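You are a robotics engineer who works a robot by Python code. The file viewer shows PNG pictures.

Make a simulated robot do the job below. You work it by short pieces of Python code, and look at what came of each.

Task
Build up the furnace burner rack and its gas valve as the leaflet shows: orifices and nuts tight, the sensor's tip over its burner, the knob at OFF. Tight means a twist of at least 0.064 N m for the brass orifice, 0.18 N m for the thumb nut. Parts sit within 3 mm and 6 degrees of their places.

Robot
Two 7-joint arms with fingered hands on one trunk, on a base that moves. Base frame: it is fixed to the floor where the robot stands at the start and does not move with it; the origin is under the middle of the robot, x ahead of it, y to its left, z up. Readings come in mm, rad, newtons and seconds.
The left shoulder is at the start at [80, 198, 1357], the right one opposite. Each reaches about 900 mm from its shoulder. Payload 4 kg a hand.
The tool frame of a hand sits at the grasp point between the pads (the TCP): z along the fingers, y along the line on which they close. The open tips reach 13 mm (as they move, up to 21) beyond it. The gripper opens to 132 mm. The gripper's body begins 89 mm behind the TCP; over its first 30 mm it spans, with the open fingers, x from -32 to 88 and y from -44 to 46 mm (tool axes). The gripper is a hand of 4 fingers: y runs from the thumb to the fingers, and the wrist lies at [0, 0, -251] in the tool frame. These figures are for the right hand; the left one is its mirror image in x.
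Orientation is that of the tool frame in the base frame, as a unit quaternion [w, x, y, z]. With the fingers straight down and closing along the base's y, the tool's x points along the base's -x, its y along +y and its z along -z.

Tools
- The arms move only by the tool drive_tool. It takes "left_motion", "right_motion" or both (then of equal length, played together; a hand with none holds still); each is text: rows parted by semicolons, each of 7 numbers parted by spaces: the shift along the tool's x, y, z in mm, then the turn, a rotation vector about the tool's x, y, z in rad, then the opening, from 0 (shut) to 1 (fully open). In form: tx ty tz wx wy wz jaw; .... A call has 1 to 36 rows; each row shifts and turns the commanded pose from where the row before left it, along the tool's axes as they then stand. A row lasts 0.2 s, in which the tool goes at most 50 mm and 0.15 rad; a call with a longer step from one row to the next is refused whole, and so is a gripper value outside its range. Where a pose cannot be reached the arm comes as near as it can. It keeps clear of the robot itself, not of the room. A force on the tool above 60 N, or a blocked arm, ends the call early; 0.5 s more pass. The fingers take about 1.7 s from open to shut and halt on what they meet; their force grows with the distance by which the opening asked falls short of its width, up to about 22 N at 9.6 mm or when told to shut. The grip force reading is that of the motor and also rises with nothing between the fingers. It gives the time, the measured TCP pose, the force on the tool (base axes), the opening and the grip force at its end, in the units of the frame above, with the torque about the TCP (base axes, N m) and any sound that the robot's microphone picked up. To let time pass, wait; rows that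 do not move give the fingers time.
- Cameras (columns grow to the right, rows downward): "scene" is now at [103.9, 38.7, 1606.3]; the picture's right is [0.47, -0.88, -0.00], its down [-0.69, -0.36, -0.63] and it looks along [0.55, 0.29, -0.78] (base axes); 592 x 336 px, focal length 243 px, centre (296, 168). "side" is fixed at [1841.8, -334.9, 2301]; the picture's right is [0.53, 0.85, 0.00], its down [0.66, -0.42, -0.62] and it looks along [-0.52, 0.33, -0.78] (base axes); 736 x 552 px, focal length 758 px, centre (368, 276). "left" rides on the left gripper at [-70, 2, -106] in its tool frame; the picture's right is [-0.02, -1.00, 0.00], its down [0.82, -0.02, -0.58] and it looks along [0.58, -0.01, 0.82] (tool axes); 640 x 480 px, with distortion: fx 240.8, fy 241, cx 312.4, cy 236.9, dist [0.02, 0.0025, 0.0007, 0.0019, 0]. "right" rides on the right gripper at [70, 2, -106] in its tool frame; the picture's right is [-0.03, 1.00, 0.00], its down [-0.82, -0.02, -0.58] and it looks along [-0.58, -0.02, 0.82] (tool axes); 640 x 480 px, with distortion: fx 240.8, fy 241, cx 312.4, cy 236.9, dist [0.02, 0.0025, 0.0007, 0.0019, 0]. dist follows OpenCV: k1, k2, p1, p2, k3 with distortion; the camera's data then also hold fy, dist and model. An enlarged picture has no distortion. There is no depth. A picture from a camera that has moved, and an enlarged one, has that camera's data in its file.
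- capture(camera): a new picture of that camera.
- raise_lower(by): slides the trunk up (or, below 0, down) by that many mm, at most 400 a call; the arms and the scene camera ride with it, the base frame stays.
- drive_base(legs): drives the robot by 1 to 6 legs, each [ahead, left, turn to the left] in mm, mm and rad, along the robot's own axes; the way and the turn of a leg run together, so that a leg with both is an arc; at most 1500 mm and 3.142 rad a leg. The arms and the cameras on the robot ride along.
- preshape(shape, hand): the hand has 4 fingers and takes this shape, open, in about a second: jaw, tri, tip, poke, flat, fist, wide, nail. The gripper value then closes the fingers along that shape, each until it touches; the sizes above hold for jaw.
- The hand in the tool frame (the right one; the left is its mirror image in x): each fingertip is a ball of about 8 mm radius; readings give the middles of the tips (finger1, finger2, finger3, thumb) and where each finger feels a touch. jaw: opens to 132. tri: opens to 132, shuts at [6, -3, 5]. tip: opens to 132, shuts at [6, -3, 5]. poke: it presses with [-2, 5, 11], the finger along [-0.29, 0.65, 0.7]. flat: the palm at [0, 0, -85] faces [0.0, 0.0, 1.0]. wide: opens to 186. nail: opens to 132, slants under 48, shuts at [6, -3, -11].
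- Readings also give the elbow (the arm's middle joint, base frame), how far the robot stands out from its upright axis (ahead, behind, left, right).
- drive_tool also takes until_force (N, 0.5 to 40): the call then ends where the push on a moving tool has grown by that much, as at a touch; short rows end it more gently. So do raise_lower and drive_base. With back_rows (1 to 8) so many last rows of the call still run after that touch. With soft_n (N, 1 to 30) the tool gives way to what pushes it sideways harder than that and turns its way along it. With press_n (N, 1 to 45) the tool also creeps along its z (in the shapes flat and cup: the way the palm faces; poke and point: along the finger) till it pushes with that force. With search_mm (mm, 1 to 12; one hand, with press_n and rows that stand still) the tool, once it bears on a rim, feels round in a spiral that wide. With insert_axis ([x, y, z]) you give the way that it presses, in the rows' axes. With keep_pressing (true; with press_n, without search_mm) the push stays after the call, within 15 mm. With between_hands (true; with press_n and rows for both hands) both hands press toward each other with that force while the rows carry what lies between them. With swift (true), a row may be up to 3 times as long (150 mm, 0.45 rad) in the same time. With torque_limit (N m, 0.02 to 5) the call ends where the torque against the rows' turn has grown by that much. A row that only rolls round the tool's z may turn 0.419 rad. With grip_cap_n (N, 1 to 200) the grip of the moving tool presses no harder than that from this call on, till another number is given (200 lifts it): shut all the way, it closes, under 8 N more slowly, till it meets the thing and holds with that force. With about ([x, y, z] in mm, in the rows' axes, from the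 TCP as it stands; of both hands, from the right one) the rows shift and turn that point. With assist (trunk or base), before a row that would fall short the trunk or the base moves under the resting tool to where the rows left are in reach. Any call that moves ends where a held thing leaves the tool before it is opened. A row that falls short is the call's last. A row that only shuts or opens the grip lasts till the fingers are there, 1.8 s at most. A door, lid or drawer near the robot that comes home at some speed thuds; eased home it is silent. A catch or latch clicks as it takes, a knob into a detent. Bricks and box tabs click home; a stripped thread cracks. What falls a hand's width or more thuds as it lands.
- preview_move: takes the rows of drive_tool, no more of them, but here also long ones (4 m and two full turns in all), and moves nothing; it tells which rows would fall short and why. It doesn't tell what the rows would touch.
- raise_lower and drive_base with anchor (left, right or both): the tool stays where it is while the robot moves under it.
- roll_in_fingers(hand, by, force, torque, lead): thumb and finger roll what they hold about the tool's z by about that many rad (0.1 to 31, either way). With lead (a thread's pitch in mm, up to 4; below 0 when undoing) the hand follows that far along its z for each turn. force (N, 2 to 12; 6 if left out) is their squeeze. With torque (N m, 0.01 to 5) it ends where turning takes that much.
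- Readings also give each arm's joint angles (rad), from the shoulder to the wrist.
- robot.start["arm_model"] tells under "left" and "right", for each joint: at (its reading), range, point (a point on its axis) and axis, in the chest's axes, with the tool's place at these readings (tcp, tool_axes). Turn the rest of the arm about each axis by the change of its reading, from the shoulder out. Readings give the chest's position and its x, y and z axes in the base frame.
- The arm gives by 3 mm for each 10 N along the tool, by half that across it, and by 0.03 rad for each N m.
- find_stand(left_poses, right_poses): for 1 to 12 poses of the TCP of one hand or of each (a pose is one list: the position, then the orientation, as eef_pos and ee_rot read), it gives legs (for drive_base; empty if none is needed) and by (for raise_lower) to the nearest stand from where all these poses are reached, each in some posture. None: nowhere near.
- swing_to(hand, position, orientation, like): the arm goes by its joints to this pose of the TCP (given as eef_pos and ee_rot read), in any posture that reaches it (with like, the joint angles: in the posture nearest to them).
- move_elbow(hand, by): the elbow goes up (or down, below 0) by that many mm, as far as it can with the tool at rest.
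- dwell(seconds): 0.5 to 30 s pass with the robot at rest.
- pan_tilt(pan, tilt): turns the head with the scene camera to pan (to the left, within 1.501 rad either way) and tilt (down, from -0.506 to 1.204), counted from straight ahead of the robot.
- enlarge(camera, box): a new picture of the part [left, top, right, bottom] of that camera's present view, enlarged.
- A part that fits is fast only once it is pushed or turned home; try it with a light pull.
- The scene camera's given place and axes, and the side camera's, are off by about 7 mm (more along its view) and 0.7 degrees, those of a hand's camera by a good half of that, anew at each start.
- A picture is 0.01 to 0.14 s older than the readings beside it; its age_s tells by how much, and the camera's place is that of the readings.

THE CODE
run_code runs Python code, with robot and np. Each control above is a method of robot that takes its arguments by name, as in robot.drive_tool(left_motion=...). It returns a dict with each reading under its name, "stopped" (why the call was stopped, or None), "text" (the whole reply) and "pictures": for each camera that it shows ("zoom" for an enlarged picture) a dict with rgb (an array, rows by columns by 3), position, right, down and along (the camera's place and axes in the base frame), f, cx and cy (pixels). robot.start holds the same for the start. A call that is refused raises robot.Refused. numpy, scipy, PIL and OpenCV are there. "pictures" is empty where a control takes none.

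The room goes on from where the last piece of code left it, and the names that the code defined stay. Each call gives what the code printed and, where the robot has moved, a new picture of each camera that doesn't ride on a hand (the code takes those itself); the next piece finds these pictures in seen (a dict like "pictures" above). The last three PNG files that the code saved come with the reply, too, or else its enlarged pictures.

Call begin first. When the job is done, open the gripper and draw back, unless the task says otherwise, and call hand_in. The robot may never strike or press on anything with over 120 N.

Request:
begin()

```text
The code runs in /workdir/runs/start0.
time_s: 0.0
left_eef_pos: [420.0, 323.1, 1026.4]
left_ee_rot: [-0.001, 0.0, 1.0, 0.001]
left_force: [-0.1, 0.8, -0.5]
left_ft_torque: [0.02, 0.02, 0.0]
left_grip_width: 131.9
left_gripper_force: 0.1
left_shape: jaw
left_fingertips: [[-19.1, 73.9, 5.4], [17.6, 73.5, 4.8], [18.0, -73.6, 5.3], [-17.9, -73.8, 4.6]]
left_joint angles: [0.353, -0.579, 1.662, 0.969, 1.246, -2.808, 2.464]
left_elbow: [151.2, 223.2, 1166.4]
right_eef_pos: [387.1, -43.5, 999.6]
right_ee_rot: [-0.001, 0.001, 1.0, 0.0]
right_force: [-0.2, 0.4, 1.0]
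right_ft_torque: [0.01, 0.01, -0.03]
right_grip_width: 131.7
right_gripper_force: 0.1
right_shape: jaw
right_fingertips: [[18.0, 74.8, 4.3], [-18.2, 74.1, 4.4], [-18.3, -74.4, 4.6], [18.1, -73.1, 4.8]]
right_joint angles: [-0.468, -0.614, 1.489, 1.187, 1.847, 2.861, 0.744]
right_elbow: [127.7, -173.2, 1140.3]
trunk travel left (down, up): [-767.0, 73.0]
robot x, y, heading: [-0.5, 0.3, -0.003]
stands out: [515.0, 275.0, 407.0, 317.0]
chest position: [1.6, 0.1, 1357.2]
chest axes: [[1.0, 0.0, -0.0014], [0.0, 1.0, -0.0005], [0.0014, 0.0005, 1.0]]
head pan, tilt: [0.485, 0.892]
at 0 s; pictures: scene, side
```

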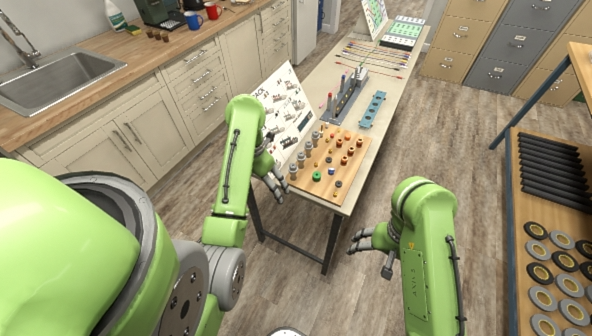

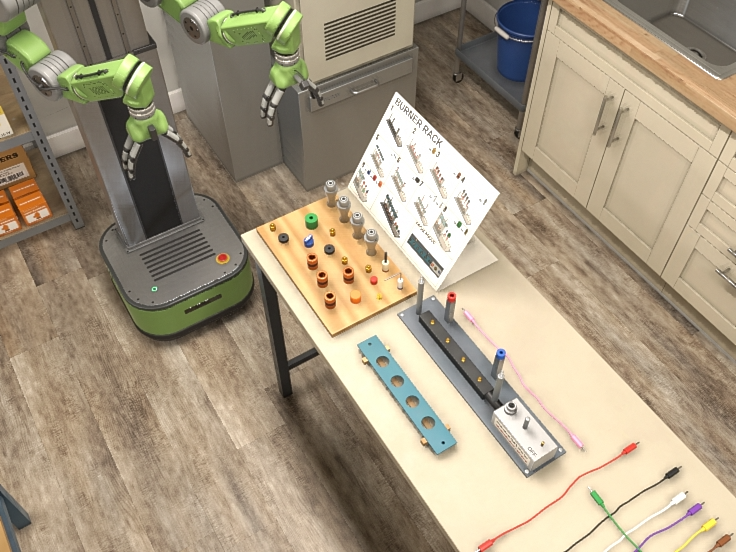

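```python
import os, json
from PIL import Image
print(robot.start.keys())
print(robot.start['arm_model'])
for k,v in robot.start['pictures'].items():
    print(k,{a:b for a,b in v.items() if a!='rgb'})
r=robot.enlarge(camera='side',box=[340,85,510,295])
r=robot.enlarge(camera='side',box=[250,170,430,340])
r=robot.enlarge(camera='side',box=[350,270,590,480])
```

```text
dict_keys(['stopped', 'text', 'time_s', 'left_eef_pos', 'left_ee_rot', 'left_force', 'left_ft_torque', 'left_grip_width', 'left_gripper_force', 'left_shape', 'left_fingertips', 'left_joint angles', 'left_elbow', 'right_eef_pos', 'right_ee_rot', 'right_force', 'right_ft_torque', 'right_grip_width', 'right_gripper_force', 'right_shape', 'right_fingertips', 'right_joint angles', 'right_elbow', 'trunk travel left (down, up)', 'robot x, y, heading', 'stands out', 'chest position', 'chest axes', 'head pan, tilt', 'pictures', 'arm_model'])
{'left': {'at': [0.35308, -0.57962, 1.6612, 0.96813, 1.24599, -2.80911, 2.46371], 'range': [[-1.8675, 1.8675], [-1.15192, 2.16421], [-0.45379, 1.65806], [0.03491, 2.56563], [-2.86234, 2.86234], [-2.86234, 2.86234], [-3.00197, 3.00197]], 'point': [[78.0, 196.7, 100.4], [78.1, 196.8, 0.4], [-8.0, 165.1, -140.3], [147.1, 222.2, -187.2], [243.9, 257.9, -174.0], [416.6, 321.5, -78.1], [416.8, 321.7, -148.1]], 'axis': [[-0.0014, -0.0005, 1.0], [0.3458, -0.9383, 0.0], [0.3458, -0.9383, 0.0], [0.3458, -0.9383, 0.0], [-0.8321, -0.3067, -0.4621], [-0.6764, -0.5439, 0.4967], [-0.0033, -0.0023, 1.0]], 'slides': [False, False, False, False, False, False, False], 'tcp': [417.4, 322.1, -329.5], 'tool_axes': [[-1.0, 0.0006, -0.0033], [0.0006, 1.0, 0.0023], [0.0033, 0.0023, -1.0]]}, 'right': {'at': [-0.4674, -0.61436, 1.48894, 1.18613, 1.84656, 2.86025, 0.74334], 'range': [[-1.8675, 1.8675], [-1.15192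, 2.16421], [-0.45379, 1.65806], [0.03491, 2.56563], [-2.86234, 2.86234], [-2.86234, 2.86234], [-3.00197, 3.00197]], 'point': [[78.0, -198.3, 100.2], [78.1, -198.3, 0.1], [-8.1, -241.8, -137.2], [127.7, -173.3, -217.1], [219.7, -126.8, -202.8], [383.0, -44.4, -104.9], [383.1, -44.4, -174.9]], 'axis': [[0.0014, 0.0005, -1.0], [0.4506, -0.8927, 0.0001], [0.4506, -0.8927, 0.0001], [0.4506, -0.8927, 0.0001], [0.7871, 0.3973, 0.4718], [0.6385, 0.5863, -0.4987], [0.0018, 0.0006, -1.0]], 'slides': [False, False, False, False, False, False, False], 'tcp': [383.5, -44.3, -356.2], 'tool_axes': [[-1.0, 0.0, -0.0018], [0.0, 1.0, 0.0006], [0.0018, 0.0006, -1.0]]}}
scene {'position': array([ 103.9,   38.7, 1606.3]), 'right': array([ 4.665e-01, -8.845e-01, -2.000e-04]), 'down': array([-0.6889, -0.3633, -0.6272]), 'along': array([ 0.5547,  0.2927, -0.7788]), 'f': 243.4, 'cx': 296.0, 'cy': 168.0, 'age_s': 0.046}
right {'position': array([ 317.7,  -42.3, 1106. ]), 'right': array([2.620e-02, 9.997e-01, 7.000e-04]), 'down': array([ 0.8166, -0.0219,  0.5769]), 'along': array([ 0.5767, -0.0146, -0.8168]), 'f': 240.8, 'cx': 312.4, 'cy': 236.9, 'fy': 241.0, 'dist': array([0.02  , 0.0025, 0.0007, 0.0019, 0.    ]), 'model': 'radial', 'age_s': 0.038}
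left {'position': array([ 490.3,  324.8, 1133.7]), 'right': array([ 0.0247, -0.9997, -0.0021]), 'down': array([-0.8163, -0.0214,  0.5772]), 'along': array([-0.5772, -0.0126, -0.8166]), 'f': 240.8, 'cx': 312.4, 'cy': 236.9, 'fy': 241.0, 'dist': array([0.02  , 0.0025, 0.0007, 0.0019, 0.    ]), 'model': 'radial', 'age_s': 0.051}
side {'position': array([1841.8, -334.9, 2301. ]), 'right': array([0.5328, 0.8463, 0.    ]), 'down': array([ 0.6641, -0.4181, -0.6198]), 'along': array([-0.5245,  0.3302, -0.7847]), 'f': 758.3, 'cx': 368.0, 'cy': 276.0, 'age_s': 0.116}
at 0 s; pictures: 002_zoom.png, 003_zoom.png, 004_zoom.png
```

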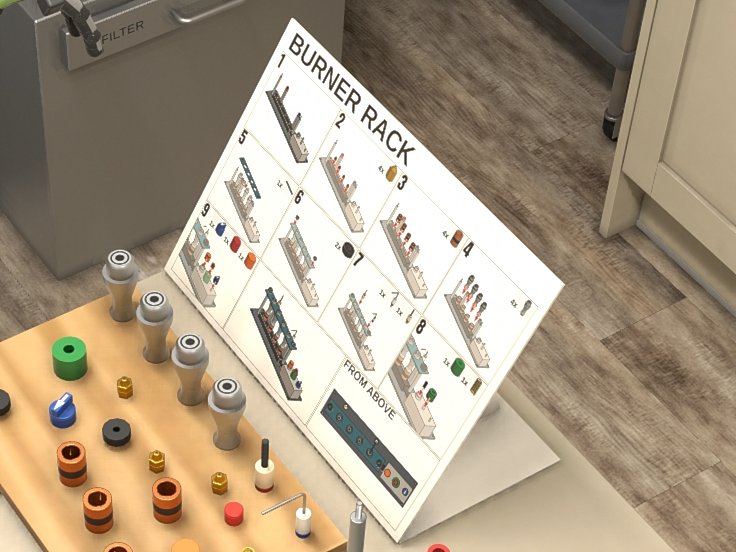

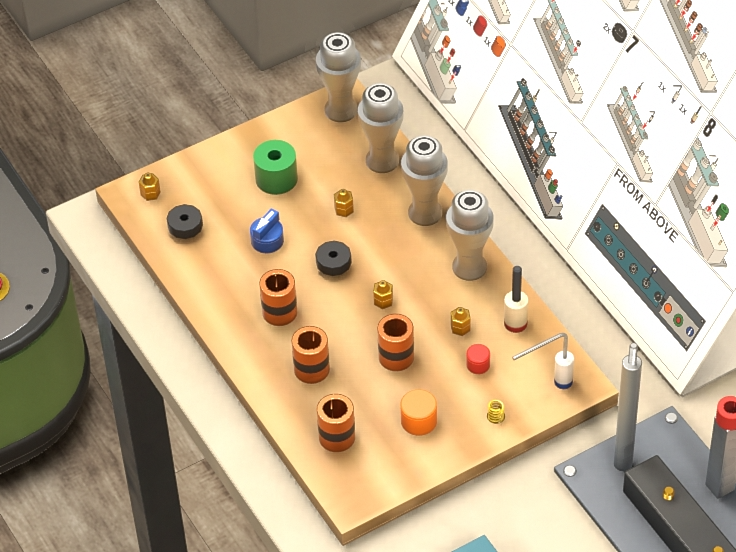

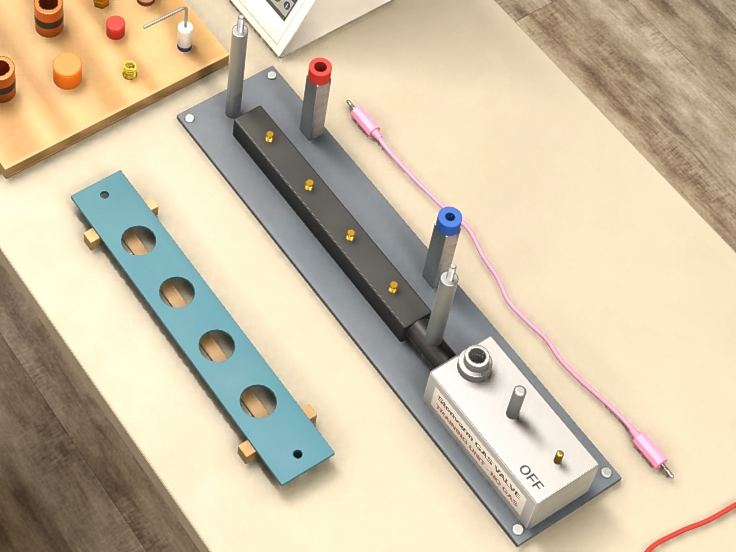

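```python
import cv2
from scipy.spatial.transform import Rotation as Rot
def ray(p,u,v):
    if 'dist' in p and p.get('dist') is not None:
        K=np.array([[p['f'],0,p['cx']],[0,p.get('fy',p['f']),p['cy']],[0,0,1]])
        x,y=cv2.undistortPoints(np.array([[[u,v]]],float),K,np.array(p['dist'])).ravel()
    else:
        x=(u-p['cx'])/p['f'];y=(v-p['cy'])/p.get('fy',p['f'])
    d=np.array(p['along'])+x*np.array(p['right'])+y*np.array(p['down'])
    return np.array(p['position'],float),d/np.linalg.norm(d)
def onz(p,u,v,z):
    o,d=ray(p,u,v);return o+d*(z-o[2])/d[2]
def tri(obs):
    A=np.zeros((3,3));b=np.zeros(3);rs=[]
    for p,u,v in obs:
        o,d=ray(p,u,v);M=np.eye(3)-np.outer(d,d);A+=M;b+=M@o;rs.append((o,M))
    X=np.linalg.solve(A,b)
    return X,[round(float(np.linalg.norm(M@(X-o))),2) for o,M in rs]
def proj(p,X):
    X=np.asarray(X,float)-p['position']
    c=np.array([X@p['right'],X@p['down'],X@p['along']])
    if 'dist' in p and p.get('dist') is not None:
        K=np.array([[p['f'],0,p['cx']],[0,p.get('fy',p['f']),p['cy']],[0,0,1]])
        return cv2.projectPoints(c.reshape(1,3),np.zeros(3),np.zeros(3),K,np.array(p['dist']))[0].ravel()
    return np.array([p['cx']+p['f']*c[0]/c[2],p['cy']+p.get('fy',p['f'])*c[1]/c[2]])
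np.set_printoptions(precision=2,suppress=True,linewidth=160)
S0=robot.start['pictures']['scene'];D0=robot.start['pictures']['side']
print(tri([(S0,350,215),(D0,242,234)]))
print(tri([(S0,316,175),(D0,311,218)]))
print(tri([(S0,289,60),(D0,499,192)]))
for z in [780,800]:
  for n,(u,v) in dict(c1=(242,234),edge=(459,551),far=(735,478),far2=(500,257),tray1=(257,229),tray2=(334,331),tray3=(418,291),base1=(398,317),base2=(527,474),base3=(566,452),base4=(433,296)).items(): print(z,n,onz(D0,u,v,z))
r=robot.enlarge(camera='side',box=[350,88,440,178])
r=robot.enlarge(camera='side',box=[410,140,500,230])
r=robot.enlarge(camera='side',box=[380,195,470,290])
```

```text
(array([562.71,  72.41, 824.74]), [11.07, 11.07])
(array([641.58, 241.13, 861.6 ]), [6.39, 6.39])
(array([ 987.37,  543.56, 1087.65]), [5.91, 5.91])
780 c1 [524.63  96.31 780.  ]
780 edge [1510.74   87.19  780.  ]
780 far [1698.11  671.43  780.  ]
780 far2 [955.12 630.09 780.  ]
780 tray1 [529.97 138.41 780.  ]
780 tray2 [924.75 145.29 780.  ]
780 tray3 [932.91 386.   780.  ]
780 base1 [972.72 299.14 780.  ]
780 base2 [1457.14  305.42  780.  ]
780 base3 [1463.02  408.99  780.  ]
780 base4 [965.87 408.88 780.  ]
800 c1 [541.95  90.64 800.  ]
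800 edge [1515.09   81.64  800.  ]
800 far [1700.   658.2  800. ]
800 far2 [966.78 617.4  800.  ]
800 tray1 [547.22 132.19 800.  ]
800 tray2 [936.81 138.98 800.  ]
800 tray3 [944.86 376.52 800.  ]
800 base1 [984.15 290.8  800.  ]
800 base2 [1462.2  297.   800. ]
800 base3 [1468.    399.21  800.  ]
800 base4 [977.39 399.1  800.  ]
at 0 s; pictures: 005_zoom.png, 006_zoom.png, 007_zoom.png
```

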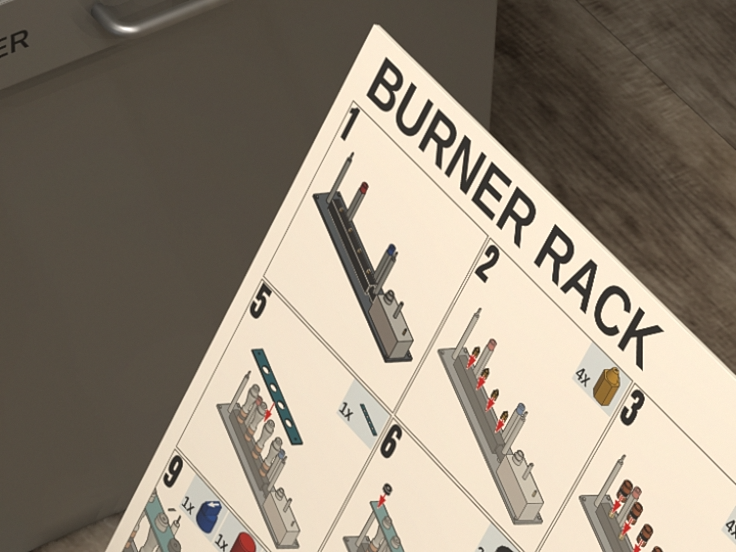

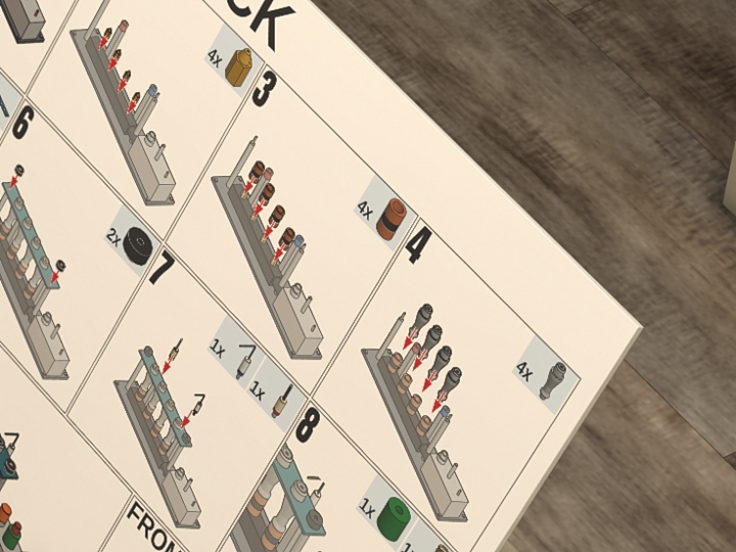

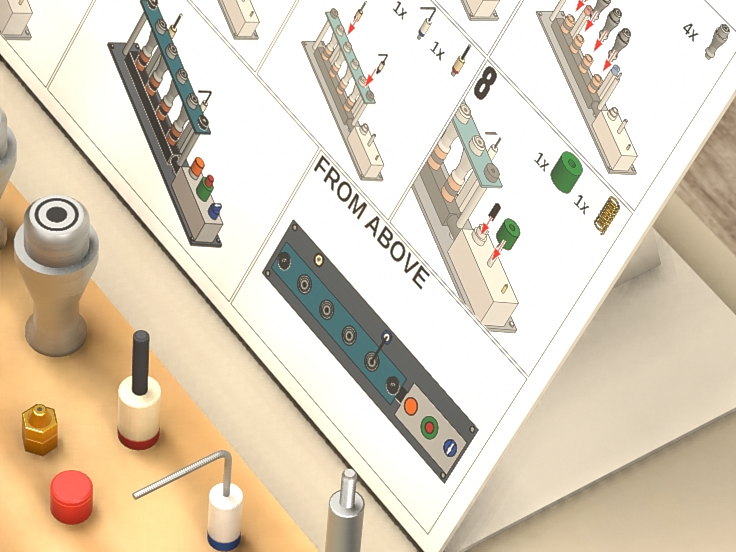

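```python
def save(p,name,scale=1):
    im=Image.fromarray(p['rgb'])
    if scale!=1: im=im.resize((int(im.width*scale),int(im.height*scale)),Image.LANCZOS)
    im.save(name)
def cap(c):
    r=robot.capture(camera=c);return r['pictures'][c]
P={}
for i,(pan,tilt) in enumerate([(-0.3,0.7),(-1.1,0.8),(-0.3,1.1)]):
    robot.pan_tilt(pan=pan,tilt=tilt);P[i]=cap('scene');save(P[i],f'look{i}.png',1.5)
```

```text
at 5 s; pictures: scene, side, look0.png, look1.png, look2.png
```

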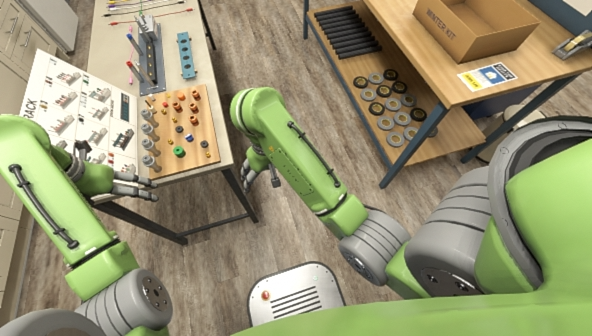

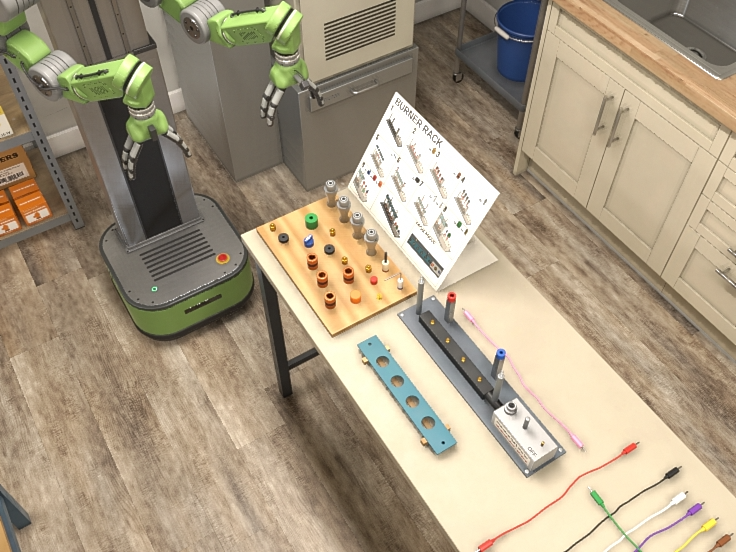

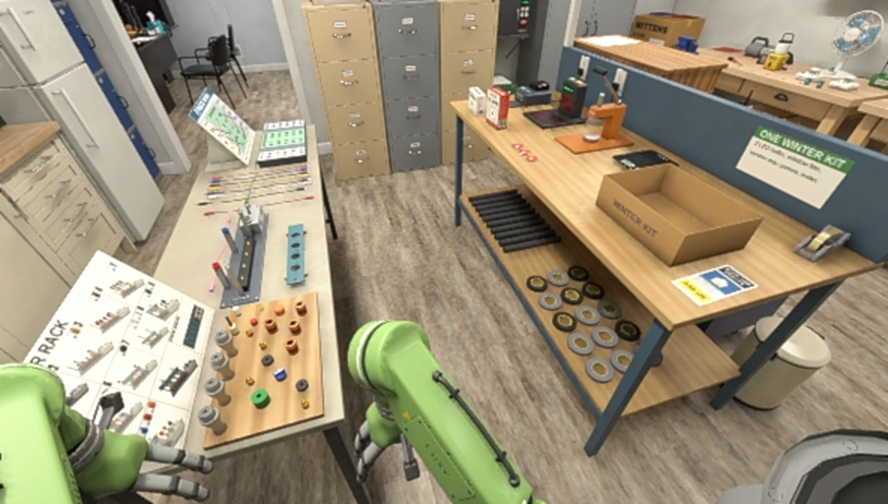

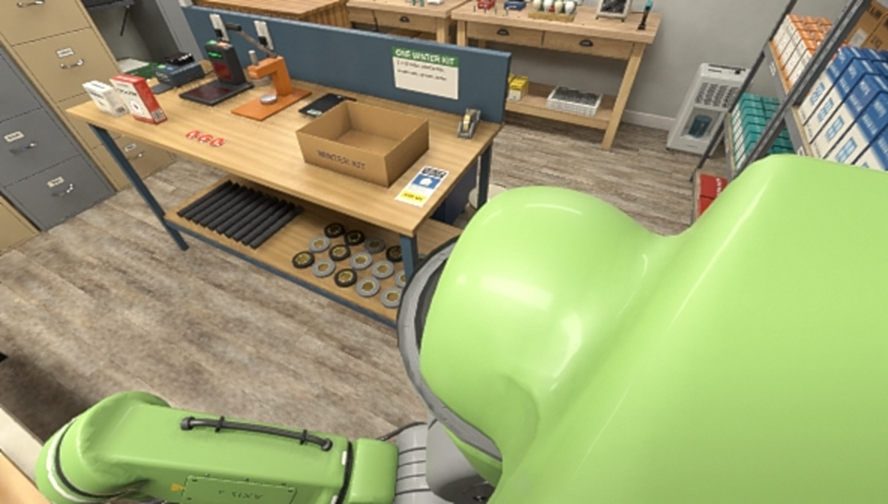

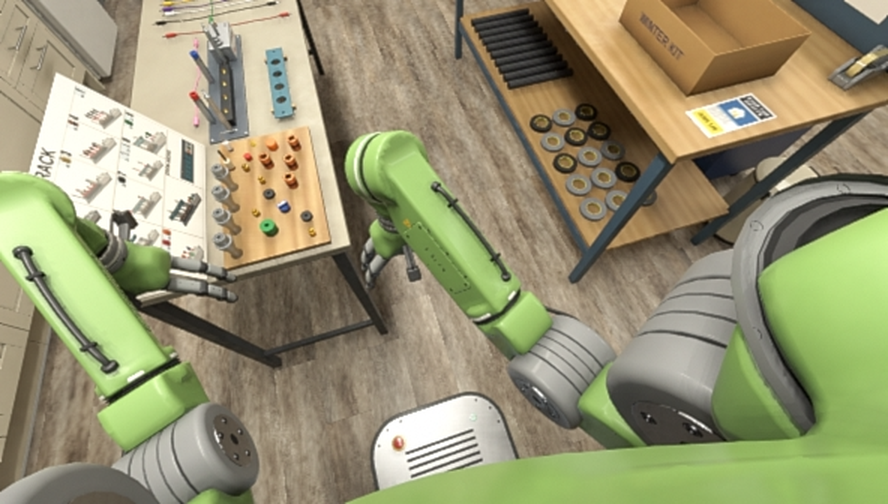

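```python
for n,(u,v) in dict(leg1=(590,454),leg2=(459,225),tleg=(334,238)).items(): print(n,onz(P[0],u/1.5,v/1.5,0))
for n,(u,v) in dict(leg1=(573,281),leg2=(459,57),tleg1=(385,333),tleg2=(323,73),tl3=(277,366)).items(): print(n,onz(P[2],u/1.5,v/1.5,0))
for z in [800,850,900]:
  print(z,onz(P[0],670/1.5,325/1.5,z),onz(P[0],450/1.5,103/1.5,z))
for n,(u,v) in dict(b1=(99,245),b2=(150,313),b3=(250,270),b4=(205,195)).items(): print(n,onz(D0,u,v,250))
print(tri([(P[2],350/1.5,245/1.5),(D0,242,234)]))
print(tri([(P[2],268/1.5,225/1.5),(D0,311,218)]))
```

```text
leg1 [ 532.92 -792.63    0.  ]
leg2 [2230.26 -800.56    0.  ]
tleg [2345.25  115.12    0.  ]
leg1 [ 544.04 -794.3     0.  ]
leg2 [2243.78 -791.6     0.  ]
tleg1 [564.72 105.61   0.  ]
tleg2 [2352.45  105.46    0.  ]
tl3 [562.38 572.37  -0.  ]
800 [ 557.97 -832.45  800.  ] [2542.8  -820.46  800.  ]
850 [ 531.33 -783.46  850.  ] [2395.57 -772.2   850.  ]
900 [ 504.68 -734.47  900.  ] [2248.34 -723.94  900.  ]
b1 [-158.67 -207.75  250.  ]
b2 [ 217.83 -167.53  250.  ]
b3 [230.39 195.91 250.  ]
b4 [-184.85  215.88  250.  ]
(array([557.79,  79.5 , 817.97]), [5.88, 5.88])
(array([640.71, 244.76, 860.83]), [3.28, 3.28])
at 5 s; pictures: none, as the robot has not moved
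```

```python
robot.pan_tilt(pan=0,tilt=0.9)
r=robot.drive_base(legs=[[170,-340,0],[830,0,0]])
print(r['text'])
```

```text
time_s: 12.8
left_eef_pos: [1417.2, -2.1, 1025.8]
left_ee_rot: [-0.001, -0.007, 1.0, 0.0]
left_force: [1.3, 0.8, 0.1]
left_ft_torque: [-0.03, 0.01, 0.0]
left_grip_width: 131.9
left_gripper_force: 0.1
left_shape: jaw
left_fingertips: [[-19.1, 73.9, 5.4], [17.6, 73.5, 4.8], [18.0, -73.6, 5.3], [-17.9, -73.8, 4.6]]
left_joint angles: [0.354, -0.585, 1.667, 0.969, 1.248, -2.81, 2.464]
left_elbow: [1145.7, -106.7, 1169.9]
right_eef_pos: [1387.4, -369.8, 999.0]
right_ee_rot: [-0.001, -0.006, 1.0, -0.001]
right_force: [-0.4, 0.2, -0.4]
right_ft_torque: [0.01, 0.02, -0.02]
right_grip_width: 131.7
right_gripper_force: 0.2
right_shape: jaw
right_fingertips: [[18.0, 74.8, 4.3], [-18.2, 74.1, 4.4], [-18.3, -74.4, 4.6], [18.1, -73.1, 4.8]]
right_joint angles: [-0.469, -0.618, 1.492, 1.185, 1.845, 2.862, 0.744]
right_elbow: [1129.7, -502.2, 1142.2]
trunk travel left (down, up): [-767.0, 73.0]
robot x, y, heading: [998.0, -330.3, 0.009]
stands out: [515.0, 275.0, 407.0, 317.0]
chest position: [1003.6, -329.6, 1357.9]
chest axes: [[0.9999, 0.0126, -0.0027], [-0.0126, 0.9999, -0.0005], [0.0027, 0.0006, 1.0]]
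head pan, tilt: [0.0, 0.899]
at 13 s; pictures: scene, side
```

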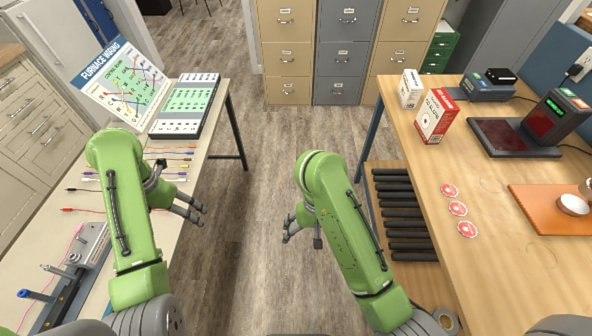

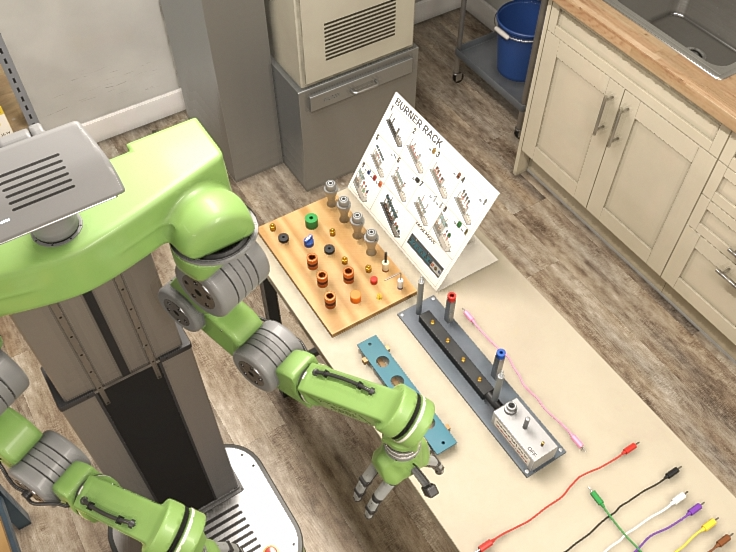

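```python
r=robot.raise_lower(by=50)
r=robot.drive_base(legs=[[0,0,1.5618]])
print(r['text'])
```

```text
time_s: 18.1
left_eef_pos: [674.5, 87.8, 1076.1]
left_ee_rot: [0.0, 0.709, -0.705, 0.001]
left_force: [0.0, 0.3, 0.3]
left_ft_torque: [0.0, 0.02, -0.01]
left_grip_width: 131.9
left_gripper_force: 0.2
left_shape: jaw
left_fingertips: [[-19.1, 73.9, 5.4], [17.6, 73.5, 4.8], [18.0, -73.6, 5.3], [-17.9, -73.8, 4.6]]
left_joint angles: [0.354, -0.583, 1.677, 0.955, 1.248, -2.81, 2.464]
left_elbow: [778.2, -183.5, 1219.1]
right_eef_pos: [1041.2, 55.7, 1049.8]
right_ee_rot: [0.0, 0.709, -0.705, 0.001]
right_force: [-0.4, -0.6, -0.7]
right_ft_torque: [0.02, 0.0, 0.01]
right_grip_width: 131.7
right_gripper_force: 0.0
right_shape: jaw
right_fingertips: [[18.0, 74.8, 4.3], [-18.2, 74.1, 4.4], [-18.3, -74.4, 4.6], [18.1, -73.1, 4.8]]
right_joint angles: [-0.468, -0.618, 1.508, 1.171, 1.843, 2.864, 0.74]
right_elbow: [1174.2, -201.3, 1191.5]
trunk travel left (down, up): [-814.0, 26.0]
robot x, y, heading: [1001.1, -335.2, 1.577]
stands out: [515.0, 275.0, 407.0, 317.0]
chest position: [998.1, -329.4, 1404.3]
chest axes: [[-0.0049, 1.0, -0.0013], [-1.0, -0.0049, -0.0008], [-0.0008, 0.0013, 1.0]]
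head pan, tilt: [0.0, 0.899]
at 18 s; pictures: scene, side
```

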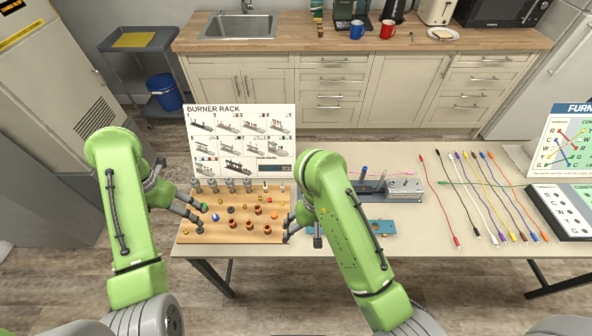

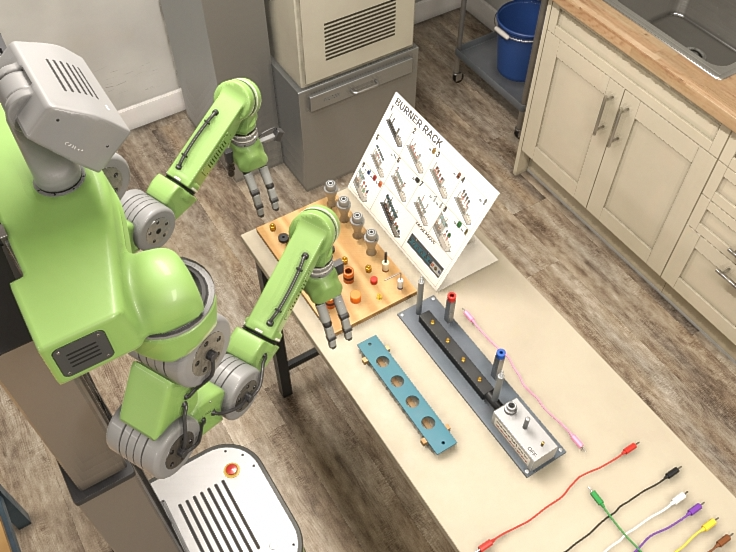

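```python
r=robot.drive_base(legs=[[110,0,0]])
print(r['robot x, y, heading'])
robot.pan_tilt(pan=0.3,tilt=0.75)
p=cap('scene');save(p,'a.png',2)
pr=cap('right');save(pr,'b.png',1)
pl=cap('left');save(pl,'c.png',1)
```

```text
[999.3, -225.0, 1.578]
at 21 s; pictures: scene, side, a.png, b.png, c.png
```

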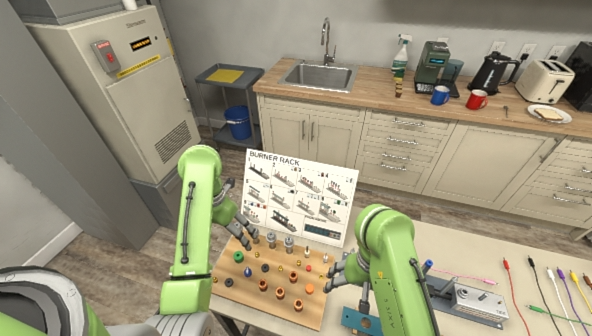

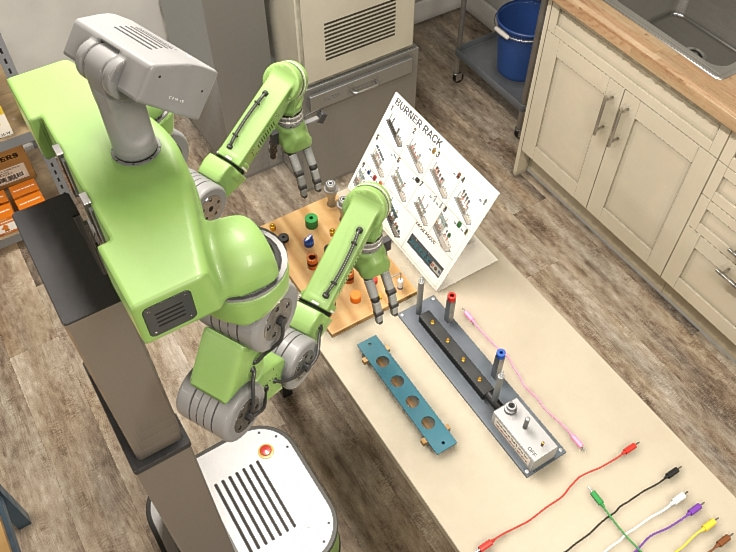

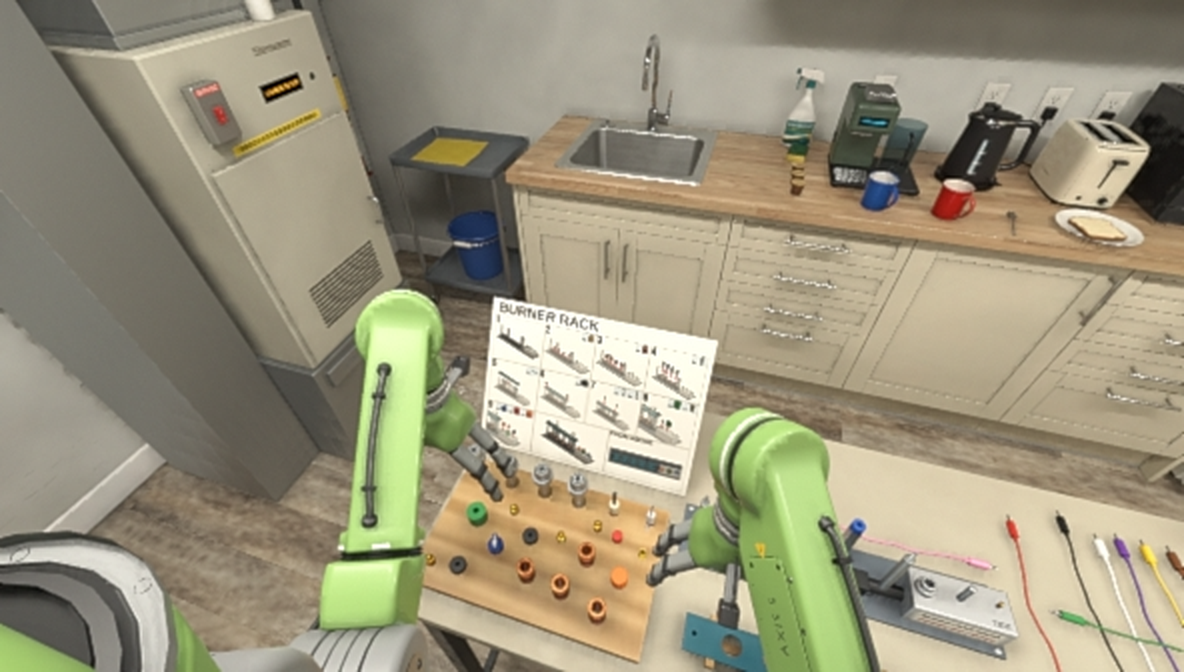

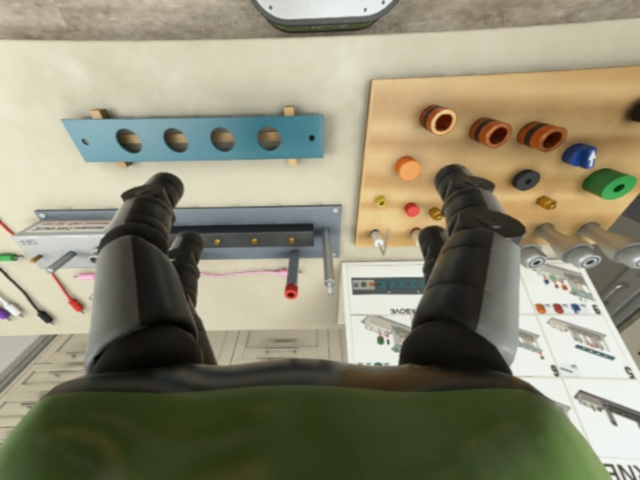

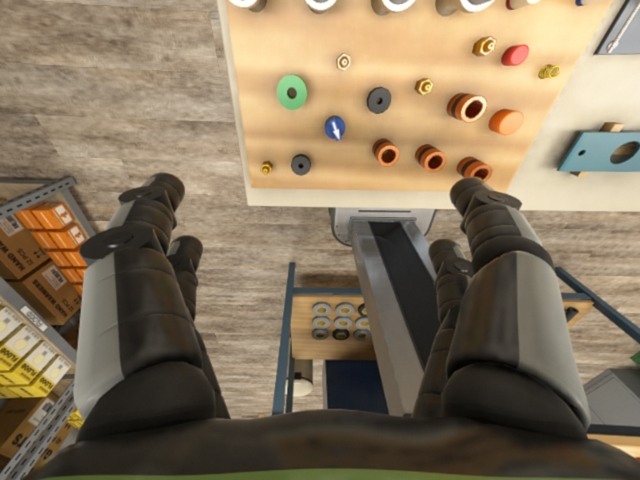

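```python
r=robot.enlarge(camera='scene',box=[236,145,364,250])
save(r['pictures']['zoom'],'a.png',2)
print({a:b for a,b in r['pictures']['zoom'].items() if a!='rgb'}, r['pictures']['zoom']['rgb'].shape)
```

```text
{'position': array([ 972. , -104.5, 1666. ]), 'right': array([0.95, 0.3 , 0.  ]), 'down': array([ 0.21, -0.65, -0.73]), 'along': array([-0.22,  0.7 , -0.68]), 'f': 779.0, 'cx': 283.2, 'cy': 73.6, 'age_s': 0.023} (336, 592, 3)
at 21 s; pictures: a.png
```

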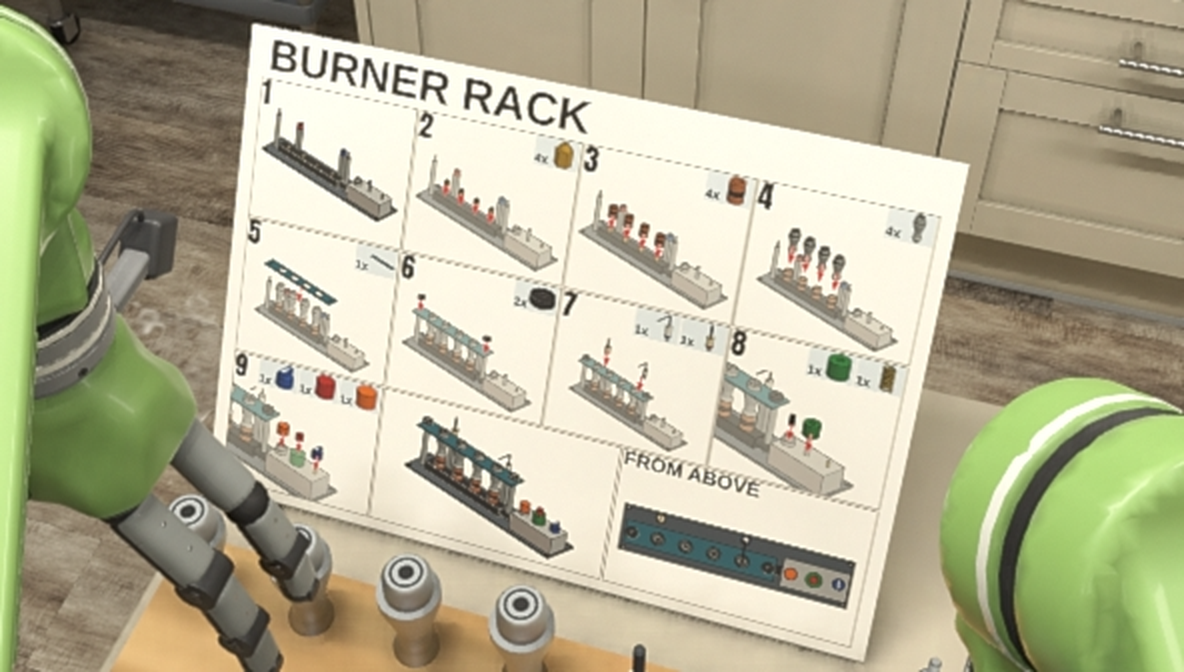

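```python
ST={}
def upd(r):
    ST.update({k:v for k,v in r.items() if k not in('pictures','text')});return r
def q2R(q): return Rot.from_quat([q[1],q[2],q[3],q[0]]).as_matrix()
def R2q(R):
    q=Rot.from_matrix(R).as_quat();return [float(q[3]),float(q[0]),float(q[1]),float(q[2])]
def pose(h): return np.array(ST[h+'_eef_pos'],float),q2R(ST[h+'_ee_rot'])
def Rdown(yaw,tilt=0):
    # yaw: direction (deg, base) of the tool's x axis; z down; tilt about tool y (deg)
    a=np.radians(yaw);x=np.array([np.cos(a),np.sin(a),0]);z=np.array([0,0,-1.]);y=np.cross(z,x)
    return np.column_stack([x,y,z])@Rot.from_rotvec([0,np.radians(tilt),0]).as_matrix()
JAW={'left':1.0,'right':1.0}
def mkrows(p0,R0,p1,R1,jaw,step=40,ang=0.13,n=None):
    rv=Rot.from_matrix(R0.T@R1).as_rotvec()
    if n is None: n=max(1,int(np.ceil(max(np.linalg.norm(p1-p0)/step,np.linalg.norm(rv)/ang))))
    rows=[];R=R0.copy();dR=Rot.from_rotvec(rv/n).as_matrix()
    for i in range(n):
        t=R.T@((p1-p0)/n);rows.append(list(t)+list(rv/n)+[jaw]);R=R@dR
    return rows
def txt(rows): return '; '.join(' '.join(f'{x:.5f}' for x in r) for r in rows)
def drive(h,rows,**kw):
    r=upd(robot.drive_tool(**{h+'_motion':txt(rows)},**kw));JAW[h]=rows[-1][6];return r
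def brief(h,r=None):
    p,R=pose(h)
    yaw=np.degrees(np.arctan2(R[1,0],R[0,0]))
    print(h,'pos',p,'yaw %.1f'%yaw,'z',np.round(R[:,2],3).tolist(),'F',ST[h+'_force'],'T',ST[h+'_ft_torque'],'w',ST[h+'_grip_width'],'gf',ST[h+'_gripper_force'],'stop',ST.get('stopped'))
def goto(h,p,R=None,jaw=None,step=40,ang=0.13,**kw):
    p0,R0=pose(h)
    if R is None:R=R0
    if jaw is None:jaw=JAW[h]
    rows=mkrows(p0,R0,np.array(p,float),R,jaw,step,ang)
    for i in range(0,len(rows),36):
        r=drive(h,rows[i:i+36],**kw)
        if r['stopped']:break
    return r
def prev(h,p,R):
    p0,R0=pose(h)
    r=robot.preview_move(**{h+'_motion':txt(mkrows(p0,R0,np.array(p,float),R,JAW[h],n=8))});print(r['text'])
r=upd(robot.dwell(seconds=0.5));print(r['text'])
prev('right',[900,250,1080],Rdown(-90,30))
prev('right',[900,250,1080],Rdown(-90,-30))
print(Rdown(-90,30),pose('right')[1])
```

```text
time_s: 21.7
left_eef_pos: [674.8, 197.4, 1075.0]
left_ee_rot: [0.0, 0.709, -0.705, -0.001]
left_force: [-0.4, 0.2, 0.0]
left_mean force: [0.0, 0.15, -0.62]
left_ft_torque: [0.01, -0.02, 0.02]
left_grip_width: 131.9
left_gripper_force: 0.0
left_shape: jaw
left_fingertips: [[-19.1, 73.9, 5.4], [17.6, 73.5, 4.8], [18.0, -73.6, 5.3], [-17.9, -73.8, 4.6]]
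left_joint angles: [0.353, -0.583, 1.677, 0.955, 1.248, -2.81, 2.464]
left_elbow: [775.8, -74.2, 1218.5]
right_eef_pos: [1039.6, 166.1, 1050.0]
right_ee_rot: [0.0, 0.71, -0.704, 0.001]
right_force: [0.5, -0.6, 0.4]
right_mean force: [0.24, 0.28, -0.04]
right_ft_torque: [-0.01, -0.02, 0.03]
right_grip_width: 131.7
right_gripper_force: 0.0
right_shape: jaw
right_fingertips: [[18.0, 74.8, 4.3], [-18.2, 74.1, 4.4], [-18.3, -74.4, 4.6], [18.1, -73.1, 4.8]]
right_joint angles: [-0.466, -0.616, 1.506, 1.171, 1.843, 2.864, 0.738]
right_elbow: [1171.1, -86.1, 1190.3]
trunk travel left (down, up): [-814.0, 26.0]
robot x, y, heading: [999.3, -225.2, 1.578]
stands out: [515.0, 275.0, 406.0, 317.0]
chest position: [998.4, -219.1, 1404.9]
chest axes: [[-0.0063, 1.0, -0.0012], [-1.0, -0.0063, -0.0005], [-0.0005, 0.0012, 1.0]]
head pan, tilt: [0.298, 0.752]
every row is in reach
right fingertips at the last pose, as now bent (base frame): [[828.0, 232.0, 1085.0], [828.0, 263.0, 1067.0], [976.0, 263.0, 1067.0], [976.0, 231.0, 1085.0]]
every row is in reach
right fingertips at the last pose, as now bent (base frame): [[828.0, 237.0, 1067.0], [828.0, 268.0, 1085.0], [976.0, 268.0, 1085.0], [976.0, 236.0, 1067.0]]
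[[ 0.   -1.    0.  ]
 [-0.87 -0.   -0.5 ]
 [ 0.5   0.   -0.87]] [[ 0.01 -1.    0.  ]
 [-1.   -0.01 -0.  ]
 [ 0.   -0.   -1.  ]]
at 22 s; pictures: scene, side
```

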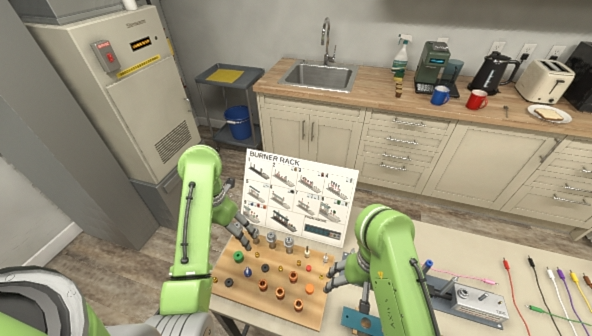

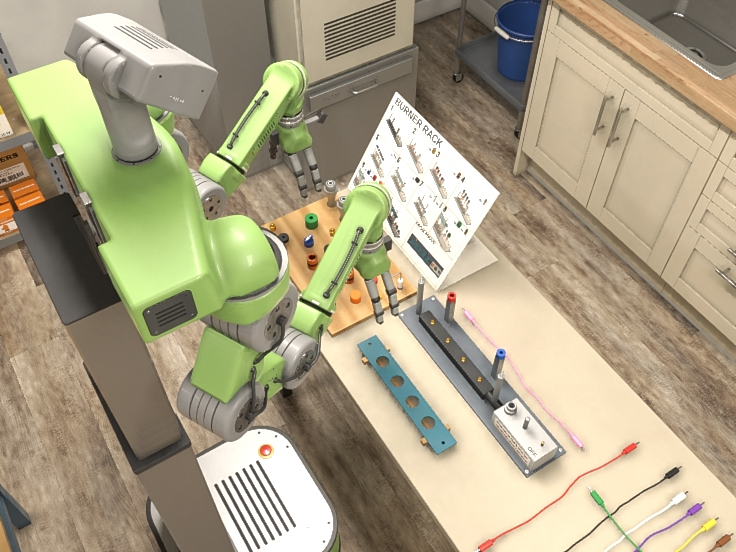

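```python
goto('left',[560,40,1100]);brief('left')
goto('right',[830,280,1020],Rdown(-90,-20));brief('right')
def zoom(c,box,name=None,rot=False,scale=1):
    p=robot.enlarge(camera=c,box=[int(round(b)) for b in box])['pictures']['zoom']
    if name:
        im=Image.fromarray(p['rgb'])
        if rot: im=im.rotate(180)
        if scale!=1: im=im.resize((int(im.width*scale),int(im.height*scale)),Image.LANCZOS)
        im.save(name)
    return p
p=cap('right');save(p,'a.png',1.5)
```

```text
left pos [ 667.3  188.2 1077. ] yaw -89.7 z [-0.001, 0.001, -1.0] F [-0.2, -0.2, -0.8] T [0.01, -0.01, -0.04] w 131.9 gf 0.1 stop None
right pos [ 829.5  280.3 1019.4] yaw -90.1 z [0.006, 0.334, -0.942] F [-1.0, 0.0, 0.4] T [0.02, -0.03, 0.0] w 131.7 gf 0.1 stop None
at 25 s; pictures: scene, side, a.png
```

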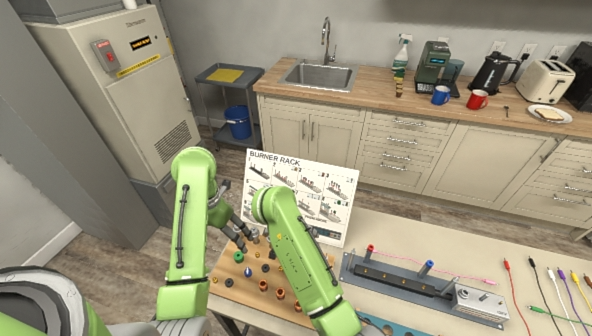

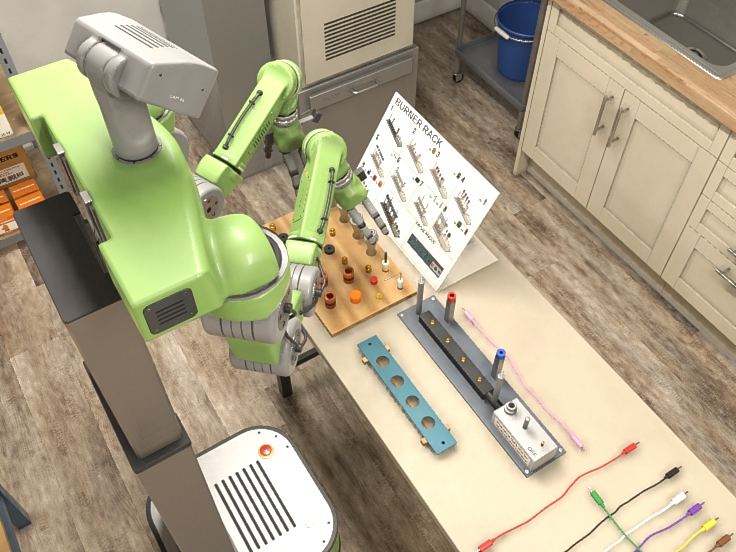

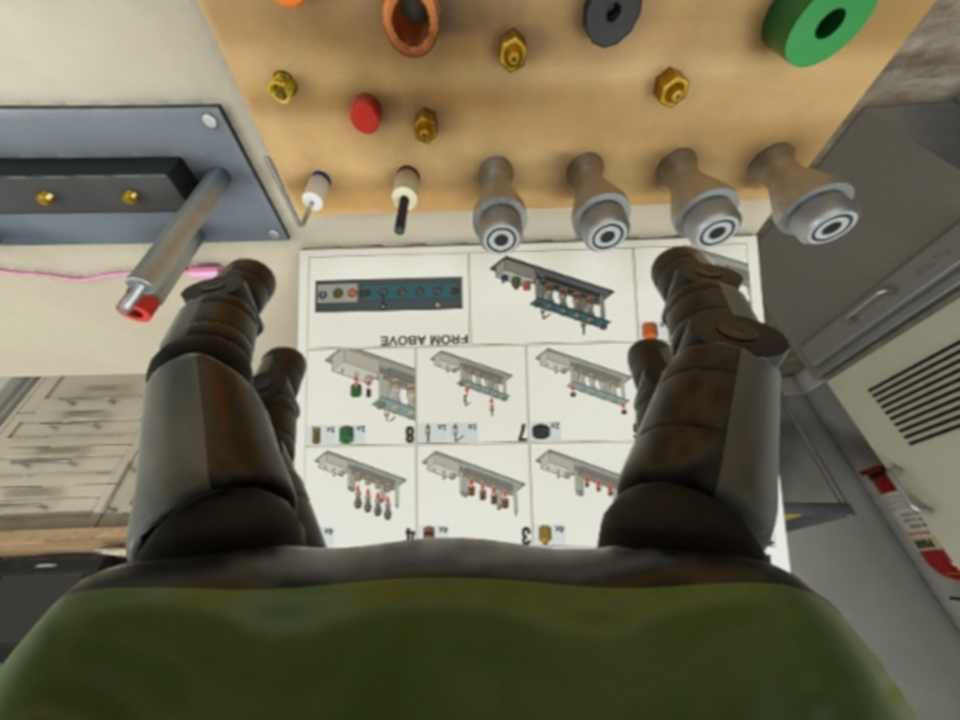

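```python
prev('left',[560,40,1100],pose('left')[1])
print(ST['left_joint angles'],ST['right_joint angles'])
zoom('right',[204,160,316,240],'a.png',True,1.5)
zoom('right',[312,160,424,240],'b.png',True,1.5)
zoom('right',[200,222,360,302],'c.png',True,1.5)
```

```text
left hand would fall short: row 1, 2, 3, 4, 5, 6, 7, 8 (row 1: joint 3, 6 at its end (1 is at the shoulder); short by 19.0 mm and 0.0 rad; no clear posture reaches the last pose from here; it does with the base -200.0 mm ahead and 0.0 to the left; it does with the tool turned by [0.192, 0.192, 0.0] rad about the base axes; with assist the robot looks for a place from which the rows are in reach)
left fingertips at the last pose, as now bent (base frame): [[487.0, 58.0, 1096.0], [487.0, 22.0, 1096.0], [635.0, 23.0, 1096.0], [635.0, 59.0, 1096.0]]
[0.379, -0.616, 1.682, 0.995, 1.279, -2.845, 2.471] [-0.826, 0.216, 0.784, 0.946, 2.162, 2.112, 1.616]
at 25 s; pictures: scene, side, a.png, b.png, c.png
```

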